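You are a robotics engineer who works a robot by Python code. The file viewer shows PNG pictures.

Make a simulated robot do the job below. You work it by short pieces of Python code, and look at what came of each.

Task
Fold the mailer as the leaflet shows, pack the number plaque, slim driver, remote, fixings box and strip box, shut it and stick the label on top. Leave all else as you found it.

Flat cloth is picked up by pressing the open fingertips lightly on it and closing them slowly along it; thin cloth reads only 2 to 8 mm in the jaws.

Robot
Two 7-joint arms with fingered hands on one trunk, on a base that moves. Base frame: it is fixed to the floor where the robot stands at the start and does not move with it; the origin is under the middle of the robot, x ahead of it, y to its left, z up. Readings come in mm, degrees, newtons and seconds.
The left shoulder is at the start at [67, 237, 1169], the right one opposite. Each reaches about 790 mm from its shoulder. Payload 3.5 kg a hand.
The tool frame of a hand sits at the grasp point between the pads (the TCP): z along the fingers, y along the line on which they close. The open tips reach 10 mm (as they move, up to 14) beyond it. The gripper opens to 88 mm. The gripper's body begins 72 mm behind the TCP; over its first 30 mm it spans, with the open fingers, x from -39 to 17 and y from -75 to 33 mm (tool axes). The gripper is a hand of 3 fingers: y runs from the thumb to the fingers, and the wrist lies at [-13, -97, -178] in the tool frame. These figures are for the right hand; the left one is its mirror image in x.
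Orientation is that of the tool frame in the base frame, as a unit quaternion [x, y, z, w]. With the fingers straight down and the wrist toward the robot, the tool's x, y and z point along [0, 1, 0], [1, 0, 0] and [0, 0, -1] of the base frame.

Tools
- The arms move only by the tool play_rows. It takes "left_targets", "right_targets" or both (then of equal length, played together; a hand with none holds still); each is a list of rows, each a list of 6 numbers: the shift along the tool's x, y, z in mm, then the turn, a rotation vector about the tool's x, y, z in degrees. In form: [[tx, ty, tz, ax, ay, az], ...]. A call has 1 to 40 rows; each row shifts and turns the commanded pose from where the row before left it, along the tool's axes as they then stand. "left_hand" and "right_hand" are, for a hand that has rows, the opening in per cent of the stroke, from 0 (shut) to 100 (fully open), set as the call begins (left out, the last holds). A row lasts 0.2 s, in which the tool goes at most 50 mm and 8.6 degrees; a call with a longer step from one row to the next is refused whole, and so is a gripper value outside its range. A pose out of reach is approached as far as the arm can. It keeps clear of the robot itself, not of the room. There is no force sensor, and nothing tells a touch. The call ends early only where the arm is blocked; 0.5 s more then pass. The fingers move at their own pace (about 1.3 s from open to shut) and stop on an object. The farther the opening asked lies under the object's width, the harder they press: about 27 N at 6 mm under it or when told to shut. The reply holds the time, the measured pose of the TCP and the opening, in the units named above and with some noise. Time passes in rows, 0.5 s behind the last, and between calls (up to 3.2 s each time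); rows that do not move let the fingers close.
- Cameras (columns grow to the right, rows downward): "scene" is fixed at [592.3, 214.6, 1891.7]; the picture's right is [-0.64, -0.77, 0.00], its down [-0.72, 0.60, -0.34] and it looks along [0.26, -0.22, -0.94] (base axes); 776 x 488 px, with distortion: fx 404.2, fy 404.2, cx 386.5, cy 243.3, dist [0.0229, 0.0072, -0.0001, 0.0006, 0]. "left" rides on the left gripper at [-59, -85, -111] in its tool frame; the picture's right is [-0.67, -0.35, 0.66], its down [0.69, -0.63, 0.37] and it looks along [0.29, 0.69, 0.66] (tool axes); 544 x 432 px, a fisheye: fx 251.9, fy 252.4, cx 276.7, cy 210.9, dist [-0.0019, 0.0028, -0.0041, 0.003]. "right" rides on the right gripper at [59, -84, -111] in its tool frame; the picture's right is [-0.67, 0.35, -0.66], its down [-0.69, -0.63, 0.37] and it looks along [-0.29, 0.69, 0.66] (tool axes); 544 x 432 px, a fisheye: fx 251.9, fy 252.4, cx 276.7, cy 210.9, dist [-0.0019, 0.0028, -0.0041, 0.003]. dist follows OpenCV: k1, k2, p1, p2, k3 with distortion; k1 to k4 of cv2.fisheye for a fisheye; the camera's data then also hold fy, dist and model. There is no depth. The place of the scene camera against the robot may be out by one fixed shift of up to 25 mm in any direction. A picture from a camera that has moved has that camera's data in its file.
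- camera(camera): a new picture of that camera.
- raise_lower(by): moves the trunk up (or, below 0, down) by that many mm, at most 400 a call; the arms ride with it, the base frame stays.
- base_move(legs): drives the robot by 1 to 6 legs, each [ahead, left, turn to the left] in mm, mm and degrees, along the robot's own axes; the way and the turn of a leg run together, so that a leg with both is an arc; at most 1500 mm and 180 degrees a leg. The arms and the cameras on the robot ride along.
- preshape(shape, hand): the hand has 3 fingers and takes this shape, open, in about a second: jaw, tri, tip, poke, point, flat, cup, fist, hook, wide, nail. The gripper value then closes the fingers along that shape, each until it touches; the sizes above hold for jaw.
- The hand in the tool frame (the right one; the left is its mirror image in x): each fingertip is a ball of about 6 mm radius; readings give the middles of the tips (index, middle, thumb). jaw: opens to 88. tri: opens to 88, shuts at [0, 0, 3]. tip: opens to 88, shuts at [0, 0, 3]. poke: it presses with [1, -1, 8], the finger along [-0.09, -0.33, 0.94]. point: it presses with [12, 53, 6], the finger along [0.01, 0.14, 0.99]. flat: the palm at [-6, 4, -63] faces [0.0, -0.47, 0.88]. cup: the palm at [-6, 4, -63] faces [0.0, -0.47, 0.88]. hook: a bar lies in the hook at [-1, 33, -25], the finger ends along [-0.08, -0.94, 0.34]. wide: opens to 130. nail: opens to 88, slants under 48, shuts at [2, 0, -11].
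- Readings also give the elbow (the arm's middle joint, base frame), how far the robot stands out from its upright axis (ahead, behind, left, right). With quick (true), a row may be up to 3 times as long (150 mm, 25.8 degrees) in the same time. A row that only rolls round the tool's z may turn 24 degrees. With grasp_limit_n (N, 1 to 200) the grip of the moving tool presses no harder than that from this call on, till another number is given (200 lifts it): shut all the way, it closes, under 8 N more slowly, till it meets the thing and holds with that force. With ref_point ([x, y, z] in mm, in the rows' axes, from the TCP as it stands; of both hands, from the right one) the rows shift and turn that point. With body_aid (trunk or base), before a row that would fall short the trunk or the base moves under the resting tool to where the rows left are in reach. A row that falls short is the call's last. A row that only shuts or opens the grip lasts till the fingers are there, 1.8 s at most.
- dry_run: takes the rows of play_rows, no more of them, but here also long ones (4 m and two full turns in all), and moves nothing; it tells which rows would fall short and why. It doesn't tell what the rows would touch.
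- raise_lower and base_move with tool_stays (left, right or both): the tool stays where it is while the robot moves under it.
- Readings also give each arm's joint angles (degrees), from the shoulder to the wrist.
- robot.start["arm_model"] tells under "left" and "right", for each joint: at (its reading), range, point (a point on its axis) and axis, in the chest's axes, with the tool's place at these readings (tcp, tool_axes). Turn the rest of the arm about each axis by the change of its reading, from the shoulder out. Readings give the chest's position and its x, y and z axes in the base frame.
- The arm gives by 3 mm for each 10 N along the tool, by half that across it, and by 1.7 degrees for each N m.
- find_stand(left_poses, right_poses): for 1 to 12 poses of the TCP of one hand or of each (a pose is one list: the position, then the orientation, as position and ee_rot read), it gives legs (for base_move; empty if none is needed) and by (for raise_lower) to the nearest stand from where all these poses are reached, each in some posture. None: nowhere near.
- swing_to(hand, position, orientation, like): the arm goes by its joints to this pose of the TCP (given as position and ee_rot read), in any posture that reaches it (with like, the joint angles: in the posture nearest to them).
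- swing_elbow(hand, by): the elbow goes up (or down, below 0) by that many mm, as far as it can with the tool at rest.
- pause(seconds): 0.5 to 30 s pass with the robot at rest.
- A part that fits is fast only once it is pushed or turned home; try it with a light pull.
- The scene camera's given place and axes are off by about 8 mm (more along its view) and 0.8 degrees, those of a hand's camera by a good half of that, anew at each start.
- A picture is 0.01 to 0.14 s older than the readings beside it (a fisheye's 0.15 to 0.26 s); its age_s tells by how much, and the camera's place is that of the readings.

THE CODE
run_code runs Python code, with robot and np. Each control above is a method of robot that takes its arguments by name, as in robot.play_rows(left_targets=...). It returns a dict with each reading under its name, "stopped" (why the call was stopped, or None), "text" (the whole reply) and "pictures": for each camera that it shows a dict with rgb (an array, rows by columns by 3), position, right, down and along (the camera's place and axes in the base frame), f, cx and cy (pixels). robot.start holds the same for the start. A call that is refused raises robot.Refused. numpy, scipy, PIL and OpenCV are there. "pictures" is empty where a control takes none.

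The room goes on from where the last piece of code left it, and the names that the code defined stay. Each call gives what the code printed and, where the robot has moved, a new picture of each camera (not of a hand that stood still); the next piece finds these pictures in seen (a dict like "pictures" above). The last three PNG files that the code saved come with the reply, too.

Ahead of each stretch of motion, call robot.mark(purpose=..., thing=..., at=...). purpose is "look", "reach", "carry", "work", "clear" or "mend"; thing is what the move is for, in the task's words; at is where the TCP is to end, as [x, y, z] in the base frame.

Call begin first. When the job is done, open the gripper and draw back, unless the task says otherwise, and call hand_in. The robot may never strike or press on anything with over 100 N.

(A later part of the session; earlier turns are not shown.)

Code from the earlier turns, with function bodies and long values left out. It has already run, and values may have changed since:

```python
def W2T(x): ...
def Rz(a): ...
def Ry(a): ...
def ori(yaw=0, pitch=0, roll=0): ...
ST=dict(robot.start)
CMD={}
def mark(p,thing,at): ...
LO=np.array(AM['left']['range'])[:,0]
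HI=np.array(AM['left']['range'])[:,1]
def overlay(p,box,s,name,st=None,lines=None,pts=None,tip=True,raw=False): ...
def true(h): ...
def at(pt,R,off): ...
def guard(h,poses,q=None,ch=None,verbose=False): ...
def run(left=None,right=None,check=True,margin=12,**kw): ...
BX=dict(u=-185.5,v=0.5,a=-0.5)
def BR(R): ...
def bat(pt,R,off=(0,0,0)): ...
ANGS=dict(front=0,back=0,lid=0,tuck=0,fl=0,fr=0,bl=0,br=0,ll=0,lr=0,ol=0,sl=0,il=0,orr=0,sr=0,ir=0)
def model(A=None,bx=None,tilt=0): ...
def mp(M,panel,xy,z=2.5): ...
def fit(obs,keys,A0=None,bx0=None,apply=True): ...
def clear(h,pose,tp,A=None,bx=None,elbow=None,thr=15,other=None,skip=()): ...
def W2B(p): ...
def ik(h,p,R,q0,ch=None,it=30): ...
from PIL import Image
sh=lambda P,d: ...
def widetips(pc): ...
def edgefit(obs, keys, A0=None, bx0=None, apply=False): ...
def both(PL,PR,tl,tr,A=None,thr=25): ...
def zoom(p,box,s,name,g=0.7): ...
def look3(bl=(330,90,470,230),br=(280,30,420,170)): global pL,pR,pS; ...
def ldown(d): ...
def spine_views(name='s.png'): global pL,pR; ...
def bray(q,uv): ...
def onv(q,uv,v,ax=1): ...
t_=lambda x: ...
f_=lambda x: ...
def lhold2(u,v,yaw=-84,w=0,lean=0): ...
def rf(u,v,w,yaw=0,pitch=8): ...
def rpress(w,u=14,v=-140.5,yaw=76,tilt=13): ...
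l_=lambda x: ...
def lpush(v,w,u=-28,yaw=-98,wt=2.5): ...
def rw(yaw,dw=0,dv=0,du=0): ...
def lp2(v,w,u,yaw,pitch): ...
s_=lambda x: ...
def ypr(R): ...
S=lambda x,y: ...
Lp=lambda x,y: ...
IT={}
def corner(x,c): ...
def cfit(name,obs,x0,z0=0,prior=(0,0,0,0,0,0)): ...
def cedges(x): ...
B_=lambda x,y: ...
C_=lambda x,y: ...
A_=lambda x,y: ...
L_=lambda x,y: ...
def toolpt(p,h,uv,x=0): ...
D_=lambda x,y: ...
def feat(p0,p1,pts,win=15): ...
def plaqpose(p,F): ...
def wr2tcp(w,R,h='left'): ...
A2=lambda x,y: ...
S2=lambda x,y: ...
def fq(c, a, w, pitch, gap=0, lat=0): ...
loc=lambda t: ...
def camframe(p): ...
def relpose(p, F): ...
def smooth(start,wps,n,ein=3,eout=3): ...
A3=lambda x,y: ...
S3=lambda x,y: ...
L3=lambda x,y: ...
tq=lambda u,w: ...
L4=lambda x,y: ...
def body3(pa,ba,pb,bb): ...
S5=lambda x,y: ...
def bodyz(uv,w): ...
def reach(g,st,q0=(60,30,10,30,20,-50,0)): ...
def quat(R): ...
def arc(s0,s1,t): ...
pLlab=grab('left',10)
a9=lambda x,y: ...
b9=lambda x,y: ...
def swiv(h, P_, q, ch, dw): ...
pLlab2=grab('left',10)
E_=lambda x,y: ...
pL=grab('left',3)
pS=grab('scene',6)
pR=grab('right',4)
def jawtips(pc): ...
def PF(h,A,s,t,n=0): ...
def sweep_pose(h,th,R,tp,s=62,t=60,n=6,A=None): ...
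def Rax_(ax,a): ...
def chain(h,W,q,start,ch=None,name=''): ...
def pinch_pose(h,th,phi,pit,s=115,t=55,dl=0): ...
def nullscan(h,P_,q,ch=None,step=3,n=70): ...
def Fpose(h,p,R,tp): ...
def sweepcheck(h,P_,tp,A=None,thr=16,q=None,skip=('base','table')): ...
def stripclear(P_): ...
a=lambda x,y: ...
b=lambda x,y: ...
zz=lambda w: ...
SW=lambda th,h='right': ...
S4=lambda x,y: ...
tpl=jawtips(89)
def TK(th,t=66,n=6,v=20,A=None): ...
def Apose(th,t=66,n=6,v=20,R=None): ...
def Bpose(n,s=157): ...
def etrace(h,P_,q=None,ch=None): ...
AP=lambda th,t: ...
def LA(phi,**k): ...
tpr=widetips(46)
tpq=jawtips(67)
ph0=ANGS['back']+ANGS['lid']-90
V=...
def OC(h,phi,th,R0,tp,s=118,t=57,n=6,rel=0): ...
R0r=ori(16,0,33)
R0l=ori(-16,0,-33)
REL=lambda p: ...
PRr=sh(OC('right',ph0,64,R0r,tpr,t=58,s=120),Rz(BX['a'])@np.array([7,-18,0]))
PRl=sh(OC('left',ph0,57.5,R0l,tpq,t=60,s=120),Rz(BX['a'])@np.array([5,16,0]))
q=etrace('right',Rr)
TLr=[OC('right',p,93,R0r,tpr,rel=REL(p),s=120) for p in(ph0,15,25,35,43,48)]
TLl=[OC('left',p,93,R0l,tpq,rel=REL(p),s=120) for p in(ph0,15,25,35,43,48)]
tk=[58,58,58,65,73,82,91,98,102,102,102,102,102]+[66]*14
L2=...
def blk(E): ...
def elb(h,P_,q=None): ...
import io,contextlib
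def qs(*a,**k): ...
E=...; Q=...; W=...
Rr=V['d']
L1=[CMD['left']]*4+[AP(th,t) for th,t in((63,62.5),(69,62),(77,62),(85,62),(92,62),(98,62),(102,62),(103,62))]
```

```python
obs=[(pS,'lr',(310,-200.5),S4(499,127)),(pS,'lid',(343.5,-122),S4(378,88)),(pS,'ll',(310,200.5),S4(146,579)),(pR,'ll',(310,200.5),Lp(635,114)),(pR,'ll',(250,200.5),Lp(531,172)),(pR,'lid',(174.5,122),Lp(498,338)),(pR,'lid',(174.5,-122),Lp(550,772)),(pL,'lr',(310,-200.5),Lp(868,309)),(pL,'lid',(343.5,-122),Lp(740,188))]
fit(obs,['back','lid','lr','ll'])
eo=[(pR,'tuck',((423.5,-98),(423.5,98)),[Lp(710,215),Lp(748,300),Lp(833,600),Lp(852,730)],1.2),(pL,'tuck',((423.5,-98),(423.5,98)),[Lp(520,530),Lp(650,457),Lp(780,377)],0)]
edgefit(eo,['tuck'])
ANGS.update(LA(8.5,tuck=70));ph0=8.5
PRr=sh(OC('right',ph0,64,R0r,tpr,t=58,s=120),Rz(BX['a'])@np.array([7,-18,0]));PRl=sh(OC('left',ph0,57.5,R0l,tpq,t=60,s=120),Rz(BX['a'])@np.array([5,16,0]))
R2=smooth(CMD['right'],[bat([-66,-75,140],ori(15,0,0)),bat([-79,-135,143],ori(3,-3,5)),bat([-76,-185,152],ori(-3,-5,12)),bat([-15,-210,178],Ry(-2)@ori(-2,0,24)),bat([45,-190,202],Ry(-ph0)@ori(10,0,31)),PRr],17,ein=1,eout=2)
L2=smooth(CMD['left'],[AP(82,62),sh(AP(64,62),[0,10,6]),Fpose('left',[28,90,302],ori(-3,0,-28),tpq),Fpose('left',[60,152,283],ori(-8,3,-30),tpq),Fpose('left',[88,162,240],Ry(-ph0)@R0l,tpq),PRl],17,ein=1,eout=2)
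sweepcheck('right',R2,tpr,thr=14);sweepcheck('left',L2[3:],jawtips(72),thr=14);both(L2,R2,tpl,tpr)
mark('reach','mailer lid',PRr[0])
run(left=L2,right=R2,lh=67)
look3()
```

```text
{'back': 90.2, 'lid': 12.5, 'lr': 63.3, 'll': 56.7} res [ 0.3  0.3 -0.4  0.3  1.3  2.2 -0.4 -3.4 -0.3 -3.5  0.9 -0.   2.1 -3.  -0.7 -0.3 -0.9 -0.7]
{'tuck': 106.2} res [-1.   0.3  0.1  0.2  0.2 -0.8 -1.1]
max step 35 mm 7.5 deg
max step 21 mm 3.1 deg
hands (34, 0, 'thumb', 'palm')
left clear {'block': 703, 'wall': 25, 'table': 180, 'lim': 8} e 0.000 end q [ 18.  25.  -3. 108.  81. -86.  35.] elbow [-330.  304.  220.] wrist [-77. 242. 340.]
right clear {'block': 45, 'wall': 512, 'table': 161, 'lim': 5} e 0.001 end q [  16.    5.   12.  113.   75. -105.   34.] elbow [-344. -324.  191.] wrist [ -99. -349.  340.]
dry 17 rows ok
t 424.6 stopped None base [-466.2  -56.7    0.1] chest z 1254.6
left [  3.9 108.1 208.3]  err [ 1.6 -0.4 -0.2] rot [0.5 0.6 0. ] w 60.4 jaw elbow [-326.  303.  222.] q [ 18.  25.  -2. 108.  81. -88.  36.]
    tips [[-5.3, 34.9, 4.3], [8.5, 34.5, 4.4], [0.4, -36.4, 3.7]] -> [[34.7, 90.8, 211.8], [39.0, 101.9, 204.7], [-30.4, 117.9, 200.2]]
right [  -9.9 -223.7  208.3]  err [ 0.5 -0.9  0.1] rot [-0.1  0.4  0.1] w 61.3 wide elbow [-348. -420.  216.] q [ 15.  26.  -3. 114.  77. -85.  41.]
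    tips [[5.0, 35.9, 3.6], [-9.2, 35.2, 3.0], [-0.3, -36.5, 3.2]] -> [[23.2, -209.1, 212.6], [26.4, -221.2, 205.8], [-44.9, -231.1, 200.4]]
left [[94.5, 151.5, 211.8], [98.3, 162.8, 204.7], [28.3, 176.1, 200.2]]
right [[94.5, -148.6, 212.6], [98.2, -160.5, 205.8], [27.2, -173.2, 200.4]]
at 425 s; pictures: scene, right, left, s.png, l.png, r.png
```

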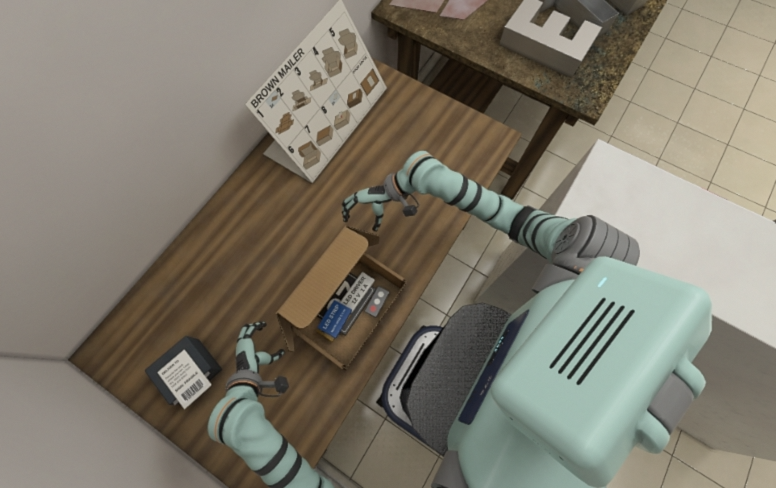

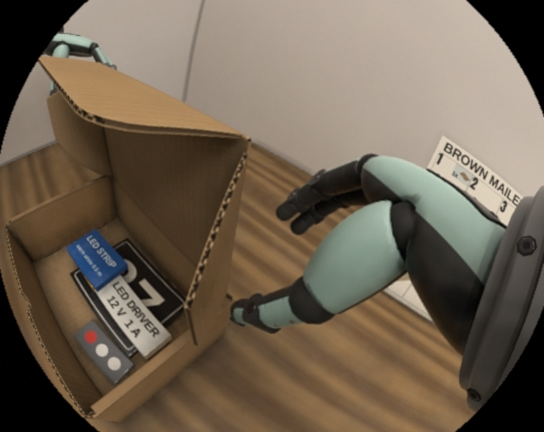

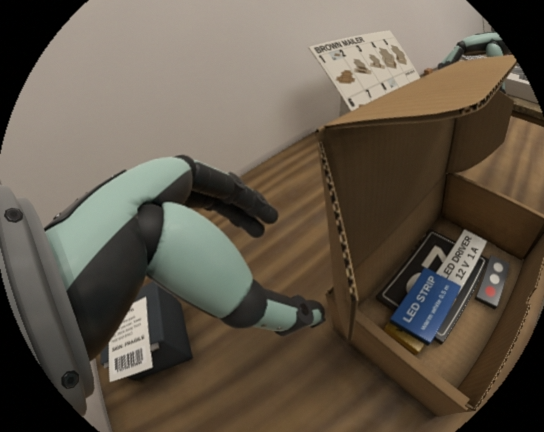

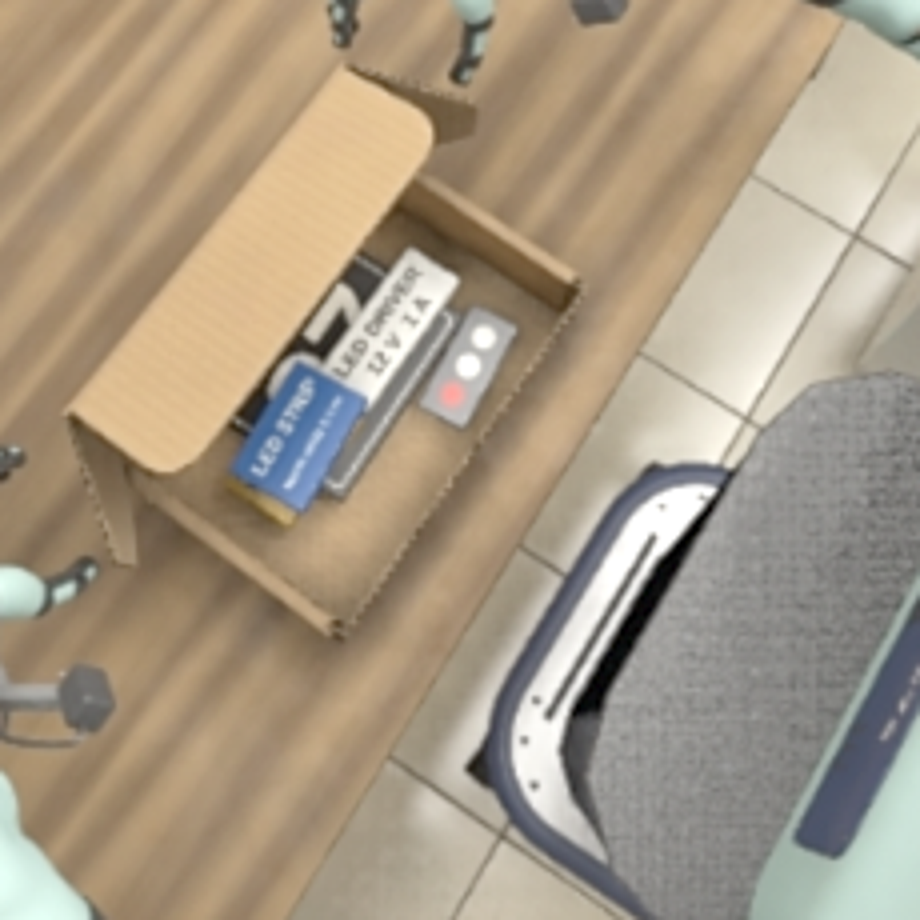

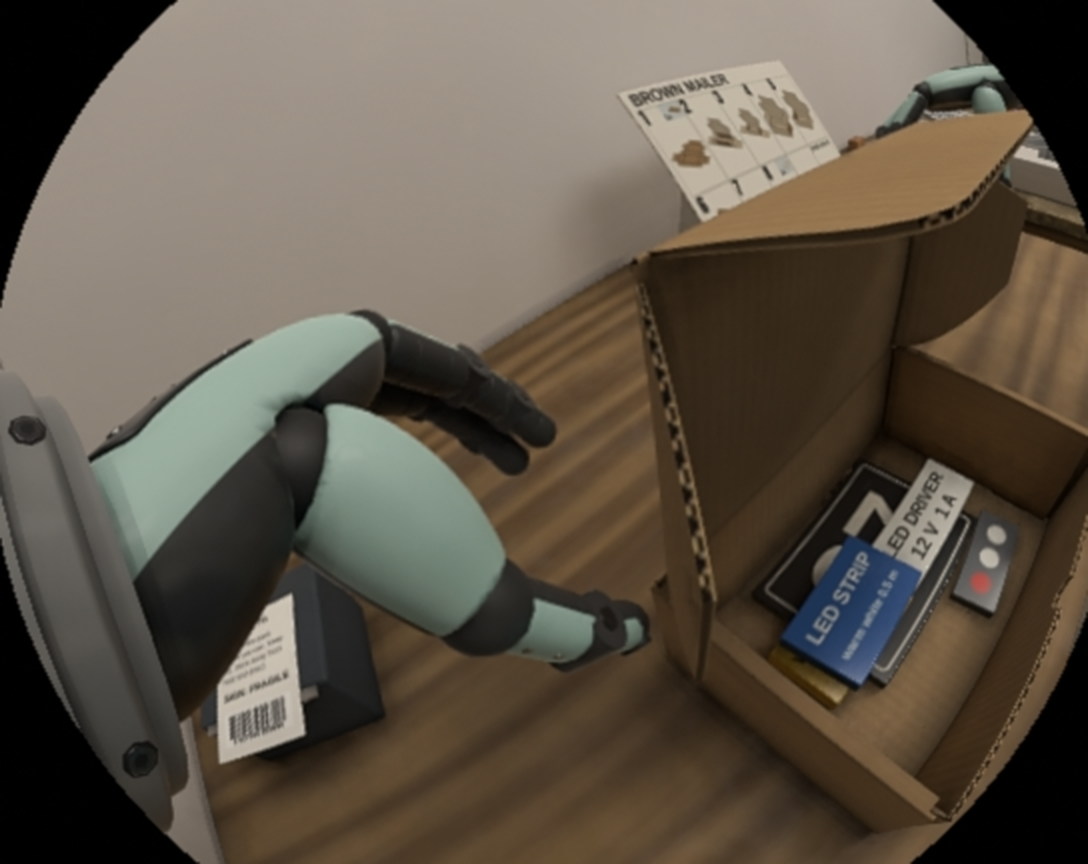

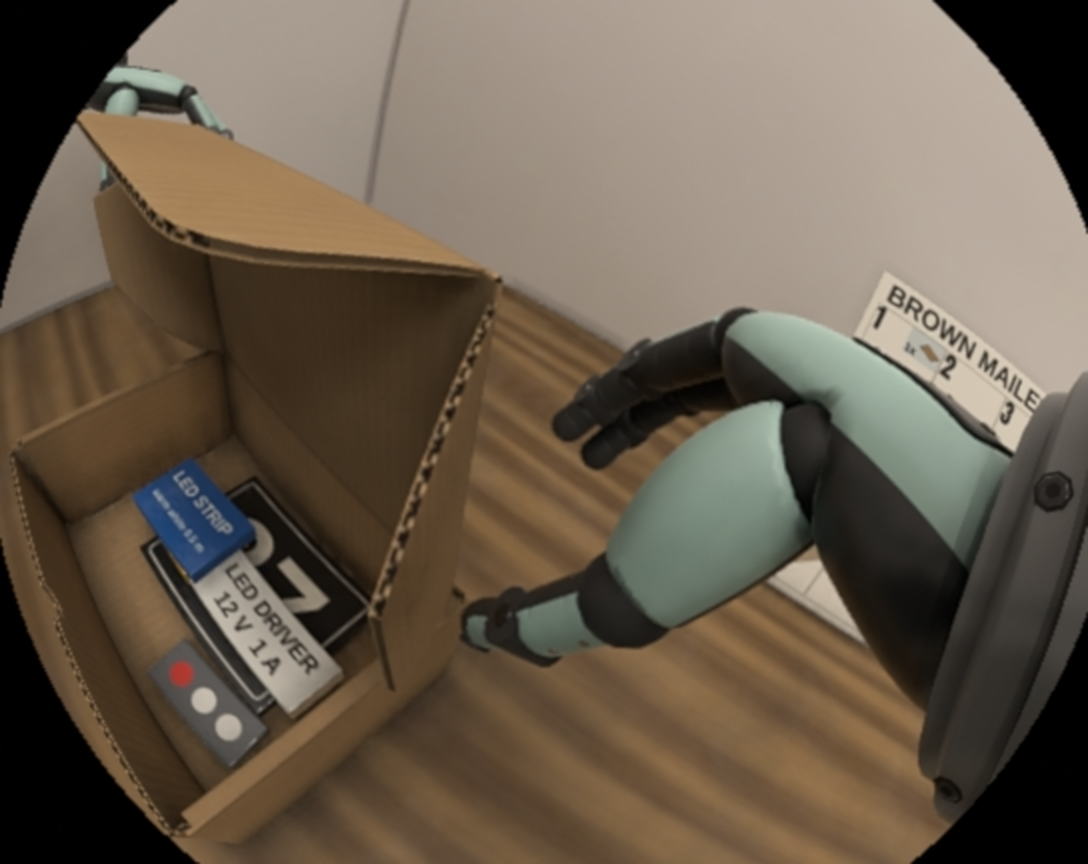

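```python
obs=[(pS,'lr',(310,-200.5),S4(475,104)),(pS,'lid',(343.5,-122),S4(346,67)),(pS,'lid',(343.5,122),S4(67,413)),(pS,'ll',(310,200.5),S4(120,560)),(pR,'lr',(310,-200.5),Lp(372,615)),(pR,'lr',(250,-200.5),Lp(390,688)),(pR,'lid',(343.5,-122),Lp(497,279)),(pR,'ll',(310,200.5),Lp(96,200)),(pR,'lid',(174.5,122),Lp(222,352)),(pL,'ll',(310,200.5),Lp(710,597)),(pL,'ll',(250,200.5),Lp(702,677)),(pL,'lid',(343.5,122),Lp(644,260)),(pL,'lid',(174.5,-122),Lp(895,346)),(pL,'lr',(310,-200.5),Lp(1027,205))]
fit(obs,['back','lid','lr','ll'])
eo=[(pR,'tuck',((423.5,-98),(423.5,98)),[Lp(84,128),Lp(112,172),Lp(145,212)],1.2),(pL,'tuck',((423.5,-98),(423.5,98)),[Lp(975,200),Lp(1000,165),Lp(1025,130)],1.2)]
edgefit(eo,['tuck'],apply=True)
M=model()
overlay(pL,(0,0,544,432),2,'l.png',lines=[M[k] for k in('lid','lr','ll','tuck','front','orr','ol','il','ir')])
overlay(pR,(0,0,544,432),2,'r.png',lines=[M[k] for k in('lid','lr','ll','tuck','front','orr','ol','il','ir')])
for h in('left','right'): print(W2B(true(h)[0]).round(1),W2B(CMD[h][0]).round(1))
```

```text
{'back': 90.2, 'lid': 5.1, 'lr': 63.0, 'll': 55.4} res [ 0.6  0.5 -0.3 -0.2 -0.4  2.7 -0.1  2.4  0.5 -5.9  0.1 -3.1 -2.6 -1.1 -2.5 -2.   1.   0.9  0.9  6.8 -0.5  4.7 -4.8  3.6 -3.7  1.8 -0.2 -2.8]
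{'tuck': 68.6} res [ 0.3 -3.  -4.   0.8  1.4  1.6]
[ 63.7 167.9 206.8] [ 61.4 168.  208.5]
[  61.  -163.9  207.2] [  61.4 -163.5  208.2]
at 425 s; pictures: l.png, r.png
```

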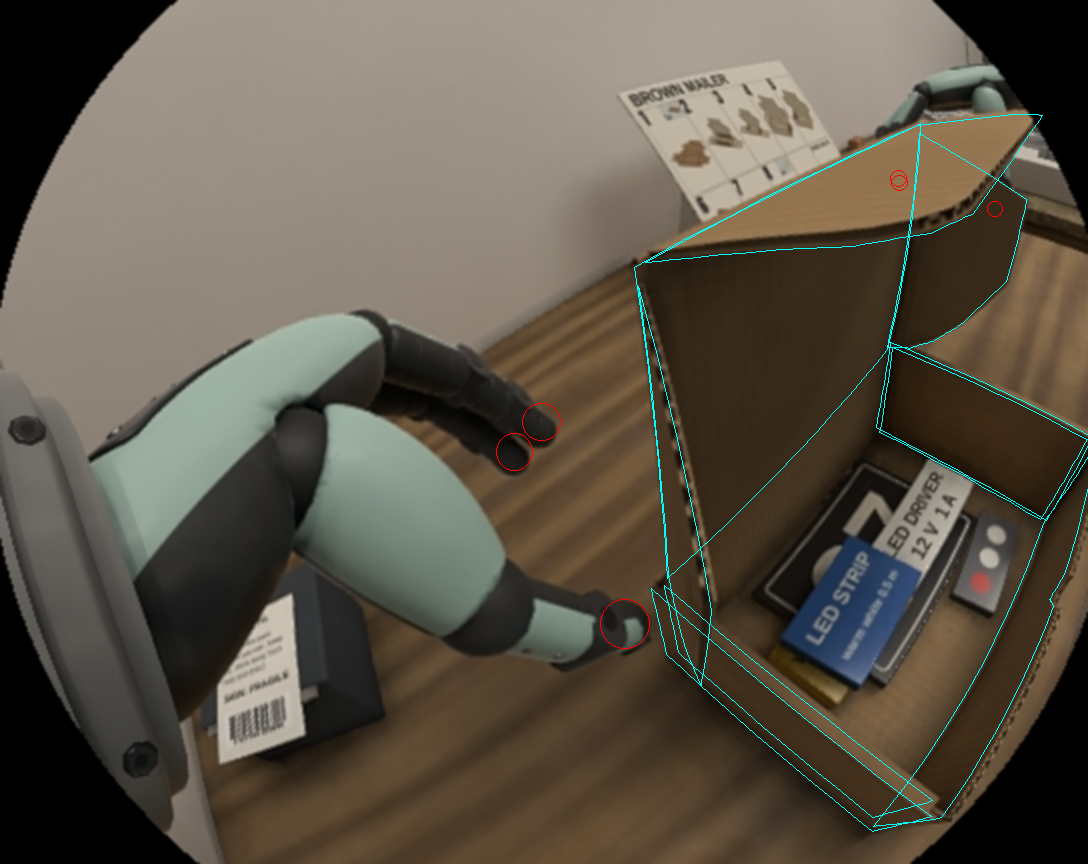

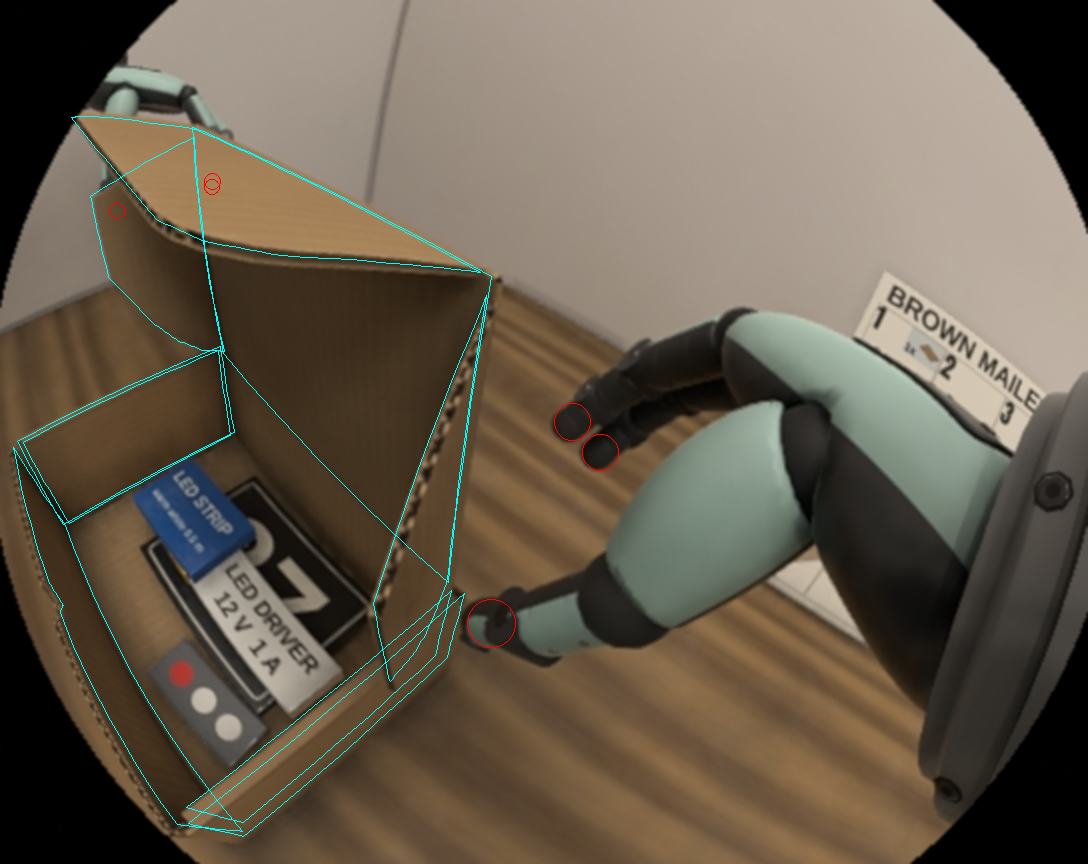

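```python
ph0=ANGS['back']+ANGS['lid']-90
def SQ(h,th,phi=None,s=120,t=56.5,rel=0,n=6):
    R0,tp=(R0l,tpq) if h=='left' else (R0r,tpr)
    P_=OC(h,ph0 if phi is None else phi,th,R0,tp,s=s,t=t,rel=rel,n=n)
    return sh(P_,[-1.2,0,1]) if h=='left' else P_
Ls=[SQ('left',th,n=n,rel=3*(1-k/7)) for k,(th,n) in enumerate(((55,17),(56,9),(62,6),(70,6),(78,6),(86,6),(92,6),(96,6)))]
Rs=[SQ('right',th,n=n,rel=3*(1-k/7)) for k,(th,n) in enumerate(((63,19),(63,12),(65,6),(72,6),(79,6),(86,6),(92,6),(96,6)))]
for P_,h,tp in((Ls,'left',tpq),(Rs,'right',tpr)):
    print([W2B(p[0]).round().tolist() for p in [CMD[h]]+P_]);print([clear(h,p,tp,thr=9,skip=('ll','lr')) for p in P_])
mark('work','mailer lid flaps',Rs[-1][0])
run(left=Ls,right=Rs)
look3()
```

```text
[[61.0, 168.0, 208.0], [73.0, 161.0, 214.0], [67.0, 154.0, 213.0], [62.0, 147.0, 212.0], [58.0, 140.0, 212.0], [55.0, 132.0, 211.0], [53.0, 125.0, 211.0], [52.0, 119.0, 210.0], [52.0, 115.0, 210.0]]
[{}, {}, {}, {'index/lid': 9}, {'index/lid': 5}, {'index/lid': 3, 'middle/lid': 7}, {'index/lid': 2, 'middle/lid': 6}, {'index/lid': 2, 'middle/lid': 6}]
[[61.0, -164.0, 208.0], [69.0, -157.0, 212.0], [66.0, -151.0, 212.0], [62.0, -144.0, 211.0], [58.0, -138.0, 211.0], [56.0, -132.0, 210.0], [54.0, -125.0, 210.0], [53.0, -119.0, 209.0], [53.0, -115.0, 209.0]]
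[{}, {}, {}, {}, {'index/lid': 7}, {'index/lid': 5, 'middle/lid': 9}, {'index/lid': 4, 'middle/lid': 8}, {'index/lid': 4, 'middle/lid': 7}]
left clear {'block': 691, 'wall': 70, 'table': 169, 'lim': 33} e 0.001 end q [ 20.  21.  -8. 111.  76. -90.  45.] elbow [-320.  277.  214.] wrist [-81. 189. 346.]
right clear {'block': 42, 'wall': 673, 'table': 173, 'lim': 29} e 0.000 end q [ 18.  22.  -9. 114.  71. -88.  50.] elbow [-333. -398.  211.] wrist [ -98. -301.  345.]
dry 8 rows ok
t 426.6 stopped None base [-466.2  -56.7    0.1] chest z 1254.9
left [ -8.   56.8 207.7]  err [ 1.4  0.9 -2.3] rot [ 0.2  0.8 -0.1] w 60.1 jaw elbow [-318.  278.  215.] q [ 20.  21.  -8. 111.  76. -91.  46.]
    tips [[-5.3, 34.9, 4.3], [8.5, 34.5, 4.4], [0.9, -36.9, 2.4]] -> [[23.0, 39.4, 209.4], [26.8, 50.4, 202.0], [-42.9, 67.9, 202.4]]
right [ -15.4 -174.7  208.1]  err [ 1.4 -0.8 -1. ] rot [-0.3  0.1  0.3] w 60.3 wide elbow [-331. -398.  210.] q [ 18.  22.  -9. 115.  72. -89.  50.]
    tips [[5.0, 35.9, 3.6], [-9.2, 35.2, 3.0], [-0.7, -37.4, 2.9]] -> [[17.8, -160.0, 210.6], [20.8, -172.1, 203.7], [-51.5, -182.9, 202.1]]
left [[84.7, 99.7, 209.4], [88.1, 110.9, 202.0], [17.8, 125.7, 202.4]]
right [[87.2, -99.7, 210.6], [90.6, -111.7, 203.7], [18.8, -125.2, 202.1]]
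at 427 s; pictures: scene, right, left, s.png, l.png, r.png
```

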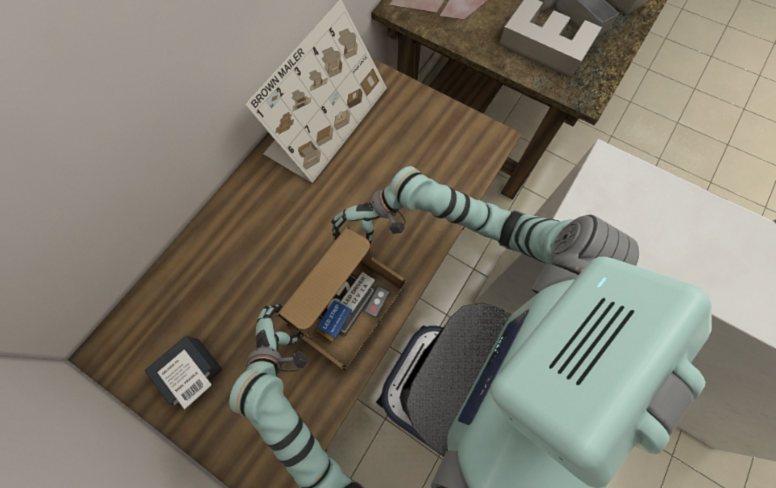

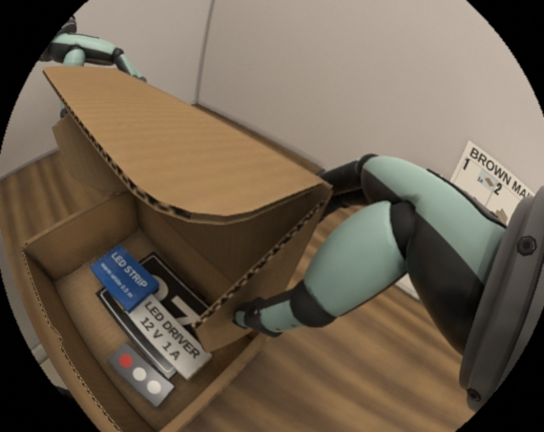

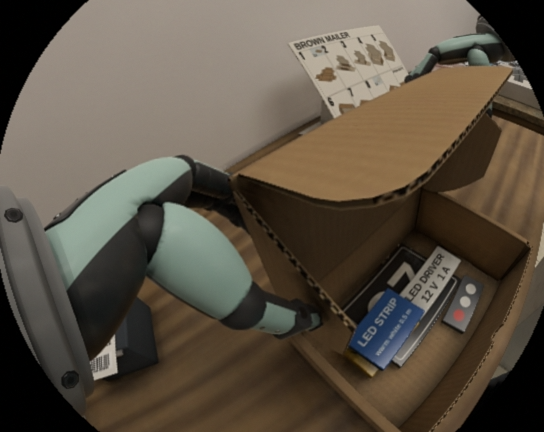

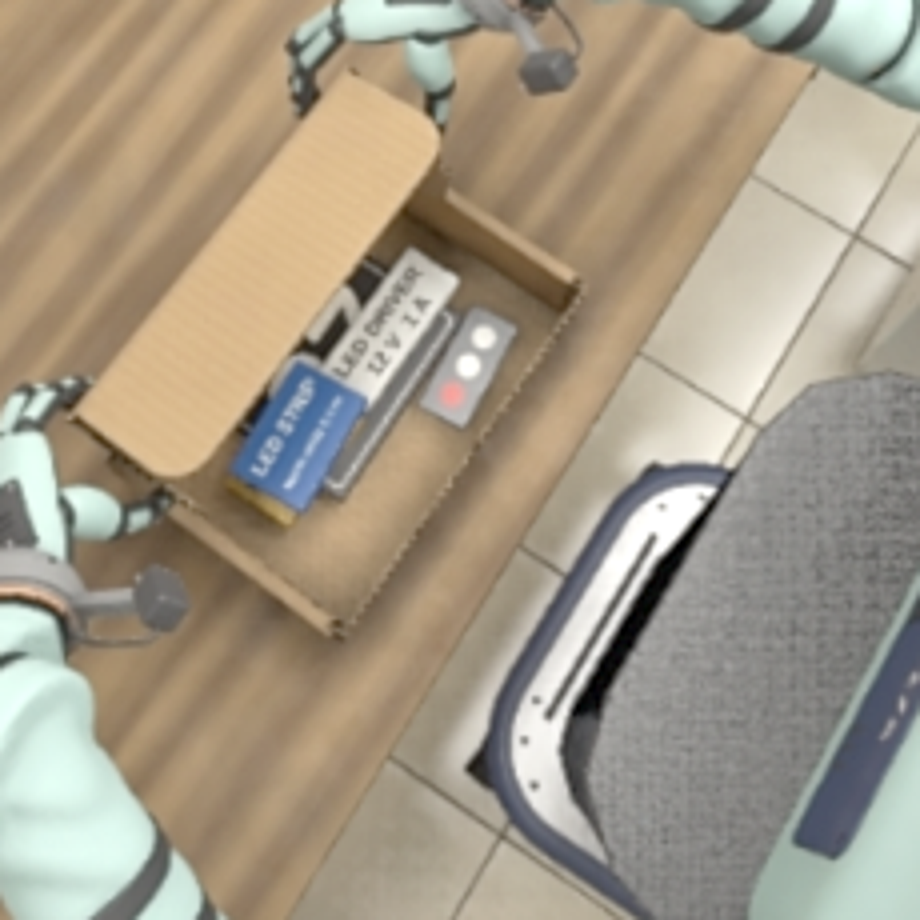

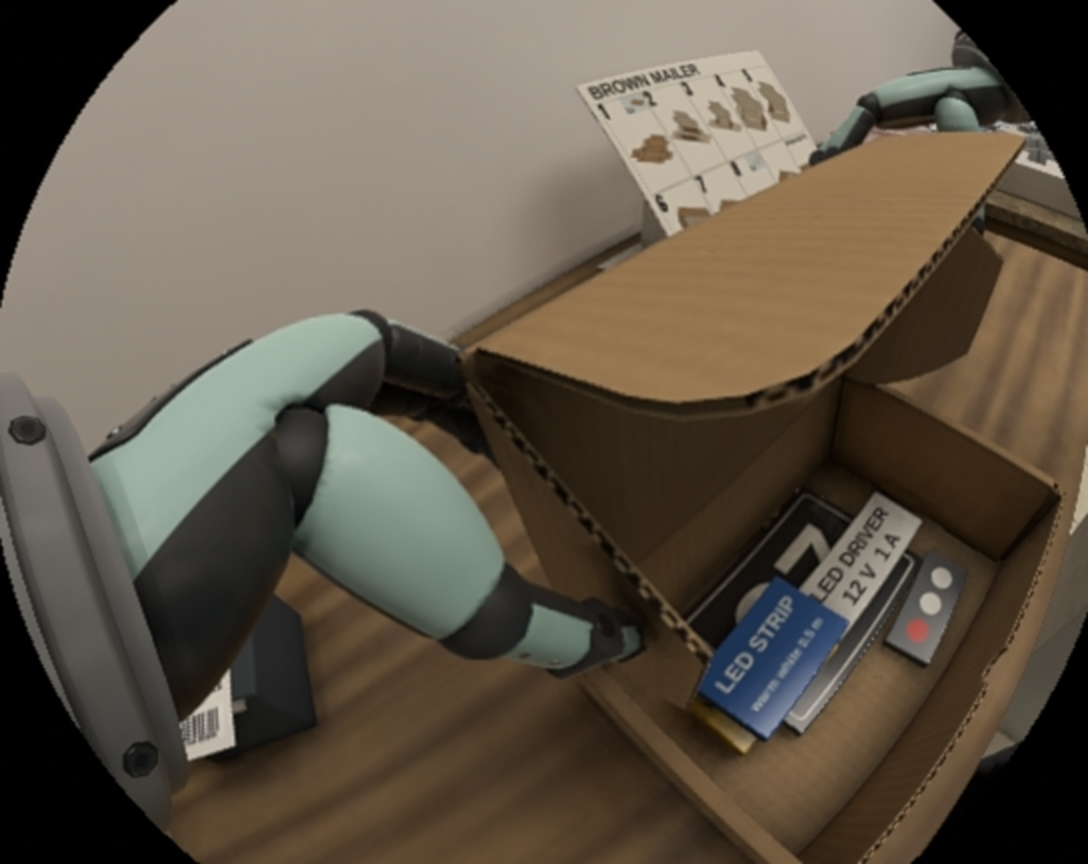

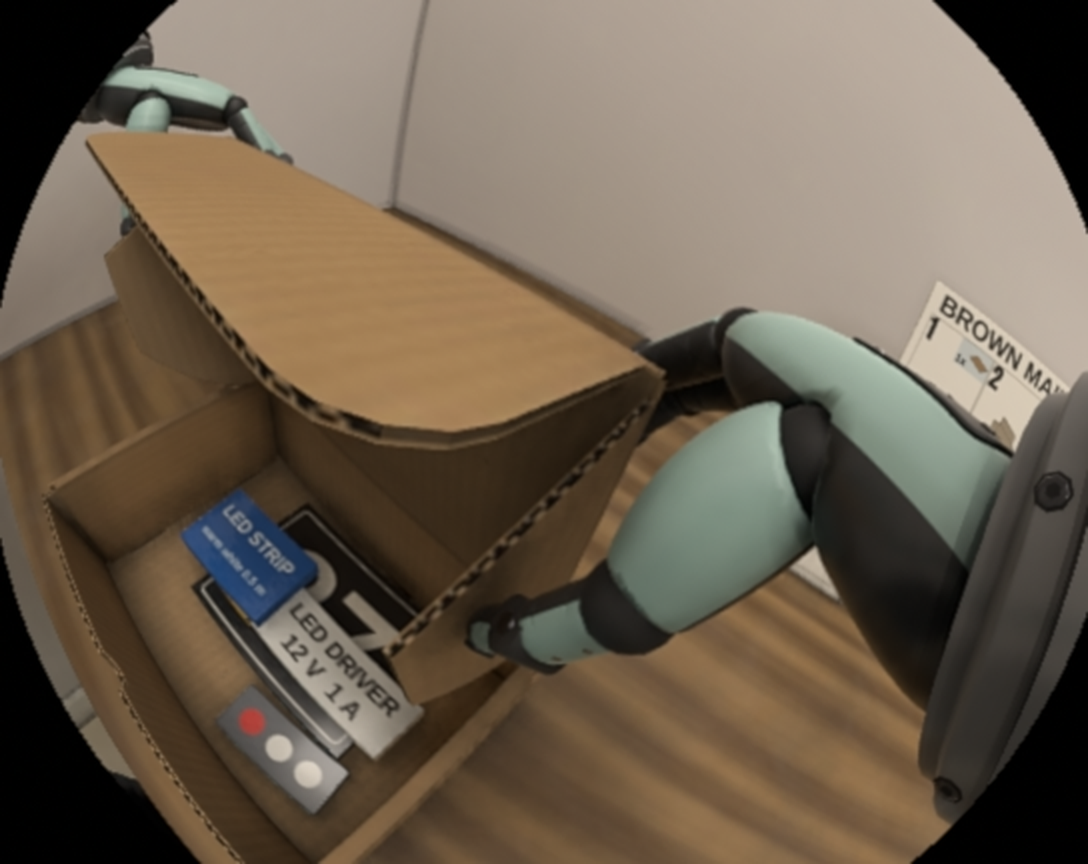

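```python
REL=lambda p:np.interp(p,[ph0,48],[0,-14])
prof=[(6.5,118),(9,116),(13,114.5),(18,114),(24,114),(30,114)]
Ls=[SQ('left',95.5,p,s=s,rel=REL(p)) for p,s in prof];Rs=[SQ('right',95.5,p,s=s,rel=REL(p)) for p,s in prof]
E,Q=elb('right',Rs+[SQ('right',95,p,s=116,rel=REL(p)) for p in(36,42,48)]);print(blk(E).round(),E[-1].round())
mark('work','mailer lid',Rs[-1][0])
run(left=Ls,right=Rs)
look3()
```

```text
[50. 43. 36. 31. 31. 35. 37. 38. 36.] [-490. -378.  187.]
left clear {'block': 663, 'wall': 89, 'table': 169, 'lim': 24} e 0.000 end q [  2.  15.  -7. 120.  64. -70.  18.] elbow [-419.  256.  182.] wrist [-158.  192.  284.]
right clear {'block': 31, 'wall': 671, 'table': 174, 'lim': 21} e 0.001 end q [ -0.  17. -10. 123.  57. -65.  24.] elbow [-433. -378.  184.] wrist [-175. -298.  283.]
dry 6 rows ok
t 428.4 stopped None base [-466.1  -56.6    0.1] chest z 1254.6
left [-51.   57.9 175.7]  err [-0.1 -0.1  0. ] rot [ 0.4  0.9 -0.3] w 60.9 jaw elbow [-416.  263.  186.] q [  2.  16.  -8. 120.  64. -70.  20.]
    tips [[-4.9, 36.1, 3.6], [8.5, 34.5, 4.4], [-0.1, -36.5, 2.5]] -> [[-20.7, 40.7, 187.1], [-16.1, 51.4, 180.2], [-83.0, 68.0, 161.1]]
right [ -59.4 -172.8  174.7]  err [-1.   0.  -0.1] rot [-0.3  0.2  0.3] w 60.7 wide elbow [-431. -377.  185.] q [ -1.  17. -10. 124.  57. -67.  25.]
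    tips [[5.0, 35.9, 3.6], [-9.2, 35.2, 3.0], [0.4, -37.0, 3.0]] -> [[-28.2, -157.9, 186.4], [-23.5, -170.1, 180.8], [-92.3, -180.1, 159.2]]
left [[41.0, 99.3, 187.1], [45.2, 110.2, 180.2], [-22.2, 124.3, 161.1]]
right [[41.1, -99.4, 186.4], [46.3, -111.4, 180.8], [-22.1, -124.0, 159.2]]
at 428 s; pictures: scene, right, left, s.png, l.png, r.png
```

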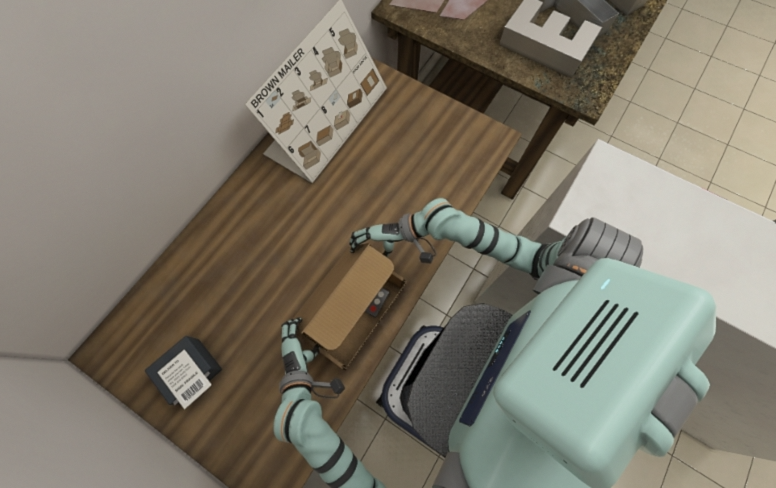

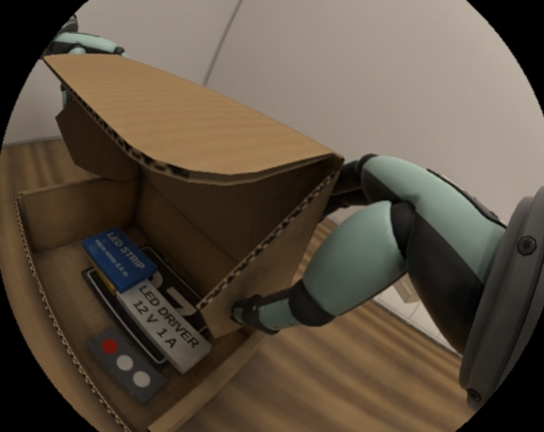

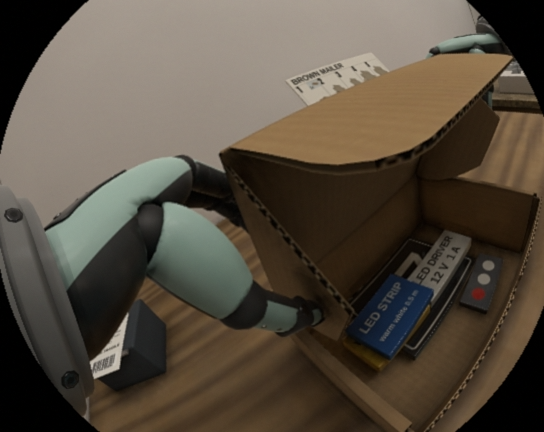

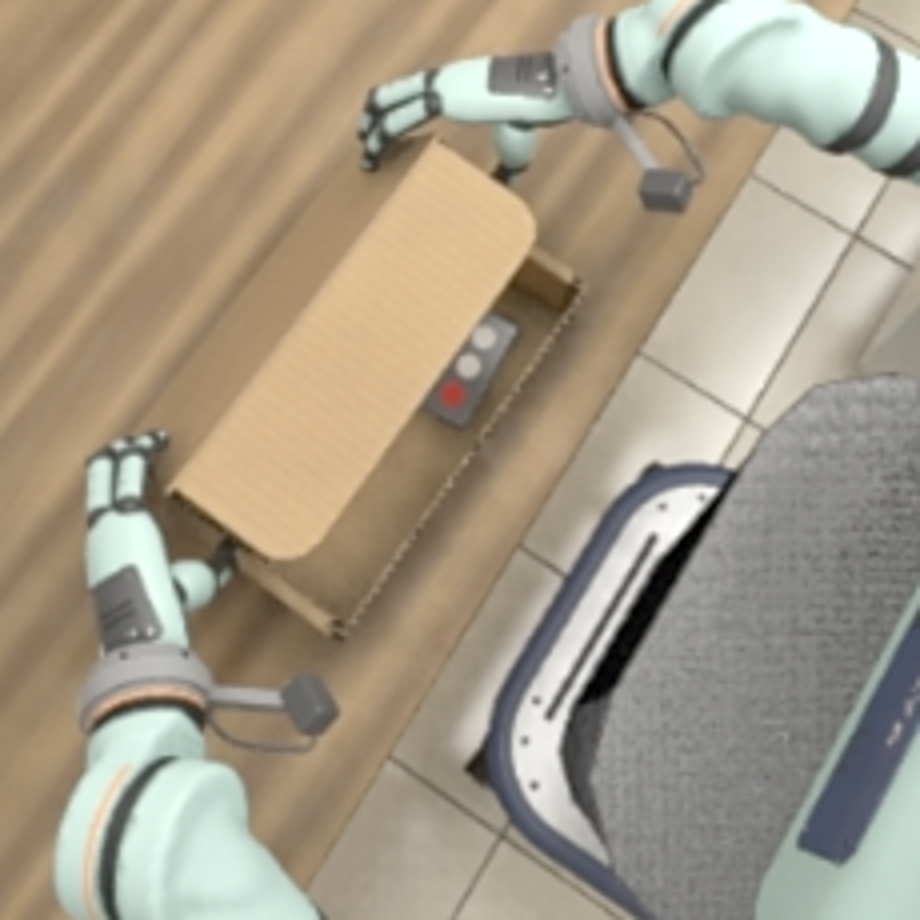

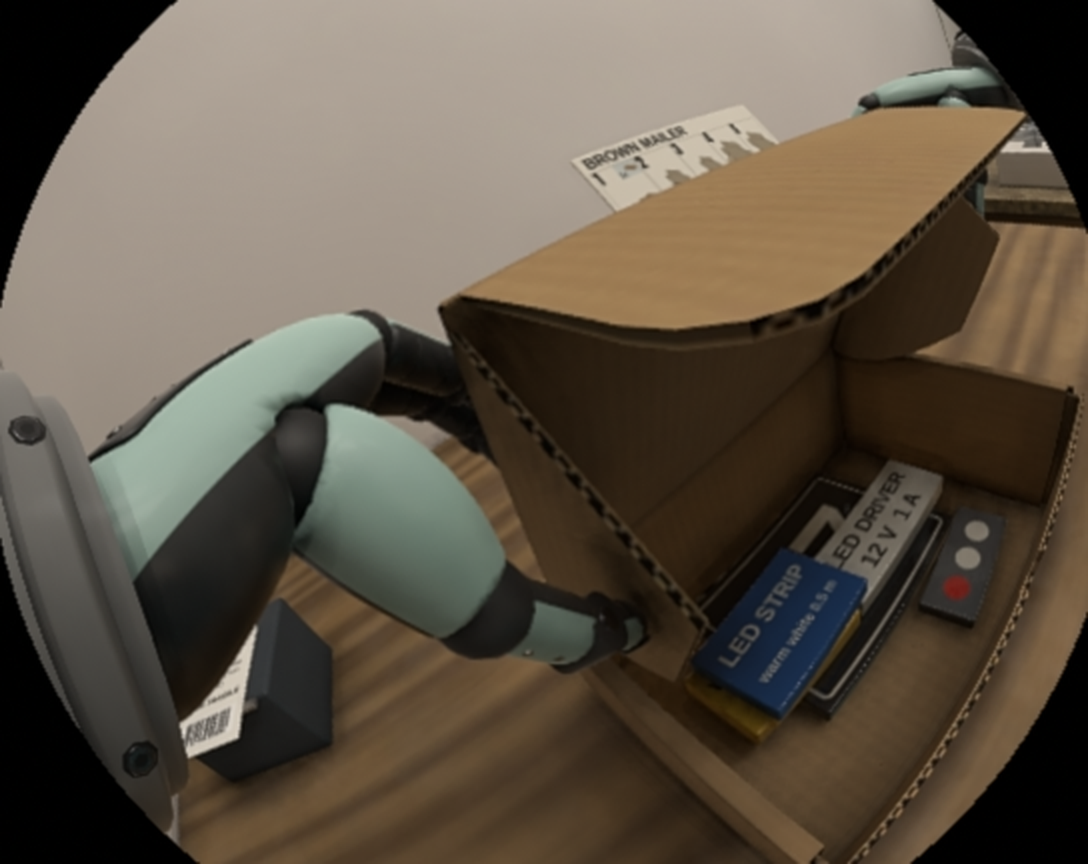

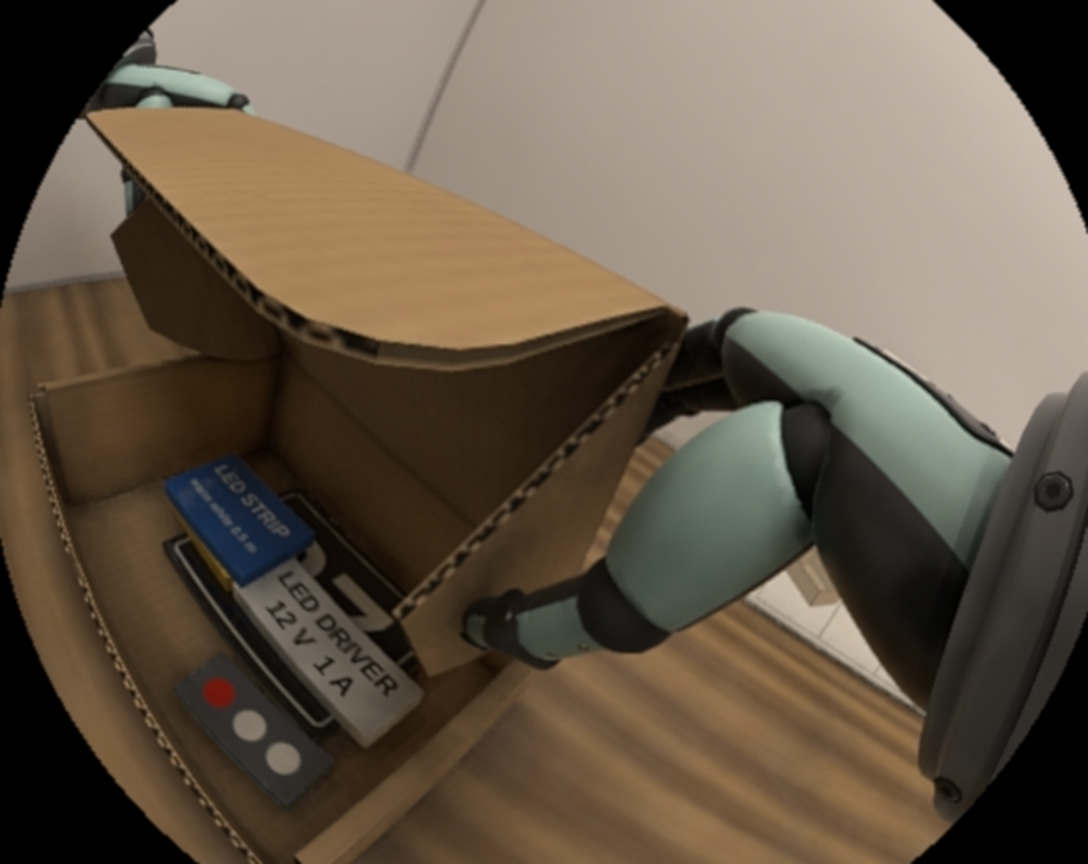

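```python
REL=lambda p:np.interp(p,[ph0,48,53],[0,-14,-17])
prof=[(34,114.5),(39,115),(44,116),(49,117),(52,118)]
Ls=[SQ('left',94.5,p,s=s,rel=REL(p)) for p,s in prof];Rs=[SQ('right',94.5,p,s=s,rel=REL(p)) for p,s in prof]
A52=LA(52,ll=94,lr=94)
print(clear('right',Rs[-1],tpr,A52,thr=22),clear('left',Ls[-1],tpq,A52,thr=22))
def LP(phi,s,t,v):
    # point in the lid's frame: s along the lid, t below its inner face
    return mp(model(LA(phi)),'lid',(174.5+s,v),z=1.25+t)
def CG(phi,th,tk=50,n=6,pit=None,yaw=6,v=0):
    R=ori(yaw,phi-37 if pit is None else pit);return at(mp(model(LA(phi,tuck=th)),'tuck',(343.5+tk,v),z=-n),BR(R),tpr[2])
def TH(h,phi,s,t,v,R):
    tp=tpq if h=='left' else tpr;return at(LP(phi,s,t,v),BR(R),tp[2])
Rb=lambda P_:Rz(-BX['a'])@P_[1]
R1=[TH('right',52,118,55,-131,Rb(Rs[-1])),TH('right',52,119,51,-138,Rb(Rs[-1]))]
R2=smooth(R1[-1],[TH('right',50,145,36,-146,Ry(-26)@ori(14,0,26)),TH('right',50,203,33,-132,Ry(-16)@ori(10,0,14)),TH('right',50,209,35,-60,ori(7,12,4)),CG(49,68.6,n=17)],12,ein=0,eout=2)
sweepcheck('right',R2,tpr,LA(50,ll=90,lr=90),thr=12);sweepcheck('right',R2,tpr,LA(42,ll=90,lr=90),thr=3)
C=[CG(49,68.6),CG(49,80),CG(50,95),CG(55,105),CG(62,106),CG(67,106)]
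for p_,(a_,b_) in zip(C,((49,68.6),(49,80),(50,95),(55,105),(62,106),(67,106))): print(a_,b_,W2B(p_[0]).round(),clear('right',p_,tpr,LA(a_,tuck=b_,ll=90,lr=90),thr=16))
E,Q=elb('right',Rs+R1+R2+C);print(blk(E).round(),E[-1].round(),Q[-1].round(),Q[:,3].max(),Q[:,1].min())
```

```text
{'palm/lid': 18, 'index/lid': 2, 'middle/lid': 3, 'thumbbase/lid': 21, 'palm/lr': 19, 'index/lr': 14, 'middle/lr': 5, 'thumb/lr': 1, 'thumbbase/lr': 19, 'thumb/orr': 21, 'thumb/ir': 20} {'palm/lid': 18, 'index/lid': 1, 'middle/lid': 3, 'thumbbase/lid': 21, 'palm/tuck': 22, 'palm/ll': 19, 'index/ll': 13, 'middle/ll': 5, 'thumb/ll': 0, 'thumbbase/ll': 19, 'thumb/il': 21}
max step 24 mm 5.2 deg
   right 0 [ -13. -136.  159.] {'index/lid': -1, 'index/lr': -2}
   right 3 [ -49. -132.  203.] {'index/lid': -1, 'index/tuck': 3, 'index/lr': -2}
   right 4 [ -57. -124.  207.] {'index/lid': -4, 'middle/lid': -2, 'index/tuck': -5, 'index/lr': 2, 'middle/lr': -2}
   right 5 [ -59. -107.  207.] {'index/lid': -6, 'middle/lid': -5, 'index/tuck': -6, 'middle/tuck': -3, 'thumb/tuck': -1}
   right 6 [-60. -83. 207.] {'index/lid': -7, 'middle/lid': -7, 'index/tuck': -6, 'middle/tuck': -4, 'thumb/tuck': 0}
   right 7 [-62. -59. 207.] {'index/lid': -6, 'middle/lid': -7, 'index/tuck': -6, 'middle/tuck': -4, 'thumb/tuck': 1}
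   right 8 [-62. -38. 207.] {'index/lid': -6, 'middle/lid': -7, 'index/tuck': -5, 'middle/tuck': -4, 'thumb/tuck': 1}
   right 9 [-61. -17. 205.] {'index/lid': -6, 'middle/lid': -6, 'index/tuck': -6, 'middle/tuck': -4, 'thumb/tuck': -1}
   right 10 [-60.  -3. 204.] {'index/lid': -6, 'middle/lid': -6, 'index/tuck': -6, 'middle/tuck': -4, 'thumb/tuck': -2}
   right 11 [-60.   4. 204.] {'index/lid': -6, 'middle/lid': -6, 'index/tuck': -6, 'middle/tuck': -3, 'thumb/tuck': -3}
49 68.6 [-55.   4. 194.] {'index/lid': 6, 'middle/lid': 7, 'index/tuck': 14, 'middle/tuck': 15, 'thumb/tuck': 1}
49 80 [-50.   4. 185.] {'index/lid': 2, 'middle/lid': 3, 'thumb/tuck': 1}
50 95 [-44.   4. 172.] {'index/lid': -1, 'middle/lid': 0, 'thumb/tuck': 1}
55 105 [-43.   4. 156.] {'index/lid': 0, 'middle/lid': 1, 'thumb/tuck': 1}
62 106 [-49.   3. 139.] {'index/lid': 0, 'middle/lid': 1, 'thumb/tuck': 1}
67 106 [-53.   3. 127.] {'thumb/front': 15, 'index/lid': 0, 'middle/lid': 1, 'thumb/tuck': 1}
[ 37.  39.  39.  37.  35.  30.  25.  39.  52.  69.  91. 114. 134. 157. 178. 190. 202. 209. 213. 207. 201. 190. 160. 129. 113.] [-465. -296.  173.] [ -4.   4. -53. 115. -33. -73.  73.] 143.9444614006146 -15.518351667209918
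at 428 s; pictures: none, as the robot has not moved
```

```python
for n in('pLlab','pLlab2','pSlab'):
    p=globals()[n];print(n,p['rgb'].shape,W2T(p['position']).round())
Image.fromarray(pLlab['rgb']).resize((1088,864),Image.LANCZOS).save('a.png')
Image.fromarray(pLlab2['rgb']).resize((1088,864),Image.LANCZOS).save('b.png')
zoom(pS,(130,320,240,425),8,'c.png');print(IT['disp'])
```

```text
pLlab (432, 544, 3) [ 48. 183. 232.]
pLlab2 (432, 544, 3) [ 66. 233. 227.]
pSlab (488, 776, 3) [-279.   55. 1113.]
[190.67772121 293.76822827 -13.64573561 105.19886798 116.94959839  70.64421598   0.        ]
at 428 s; pictures: a.png, b.png, c.png
```

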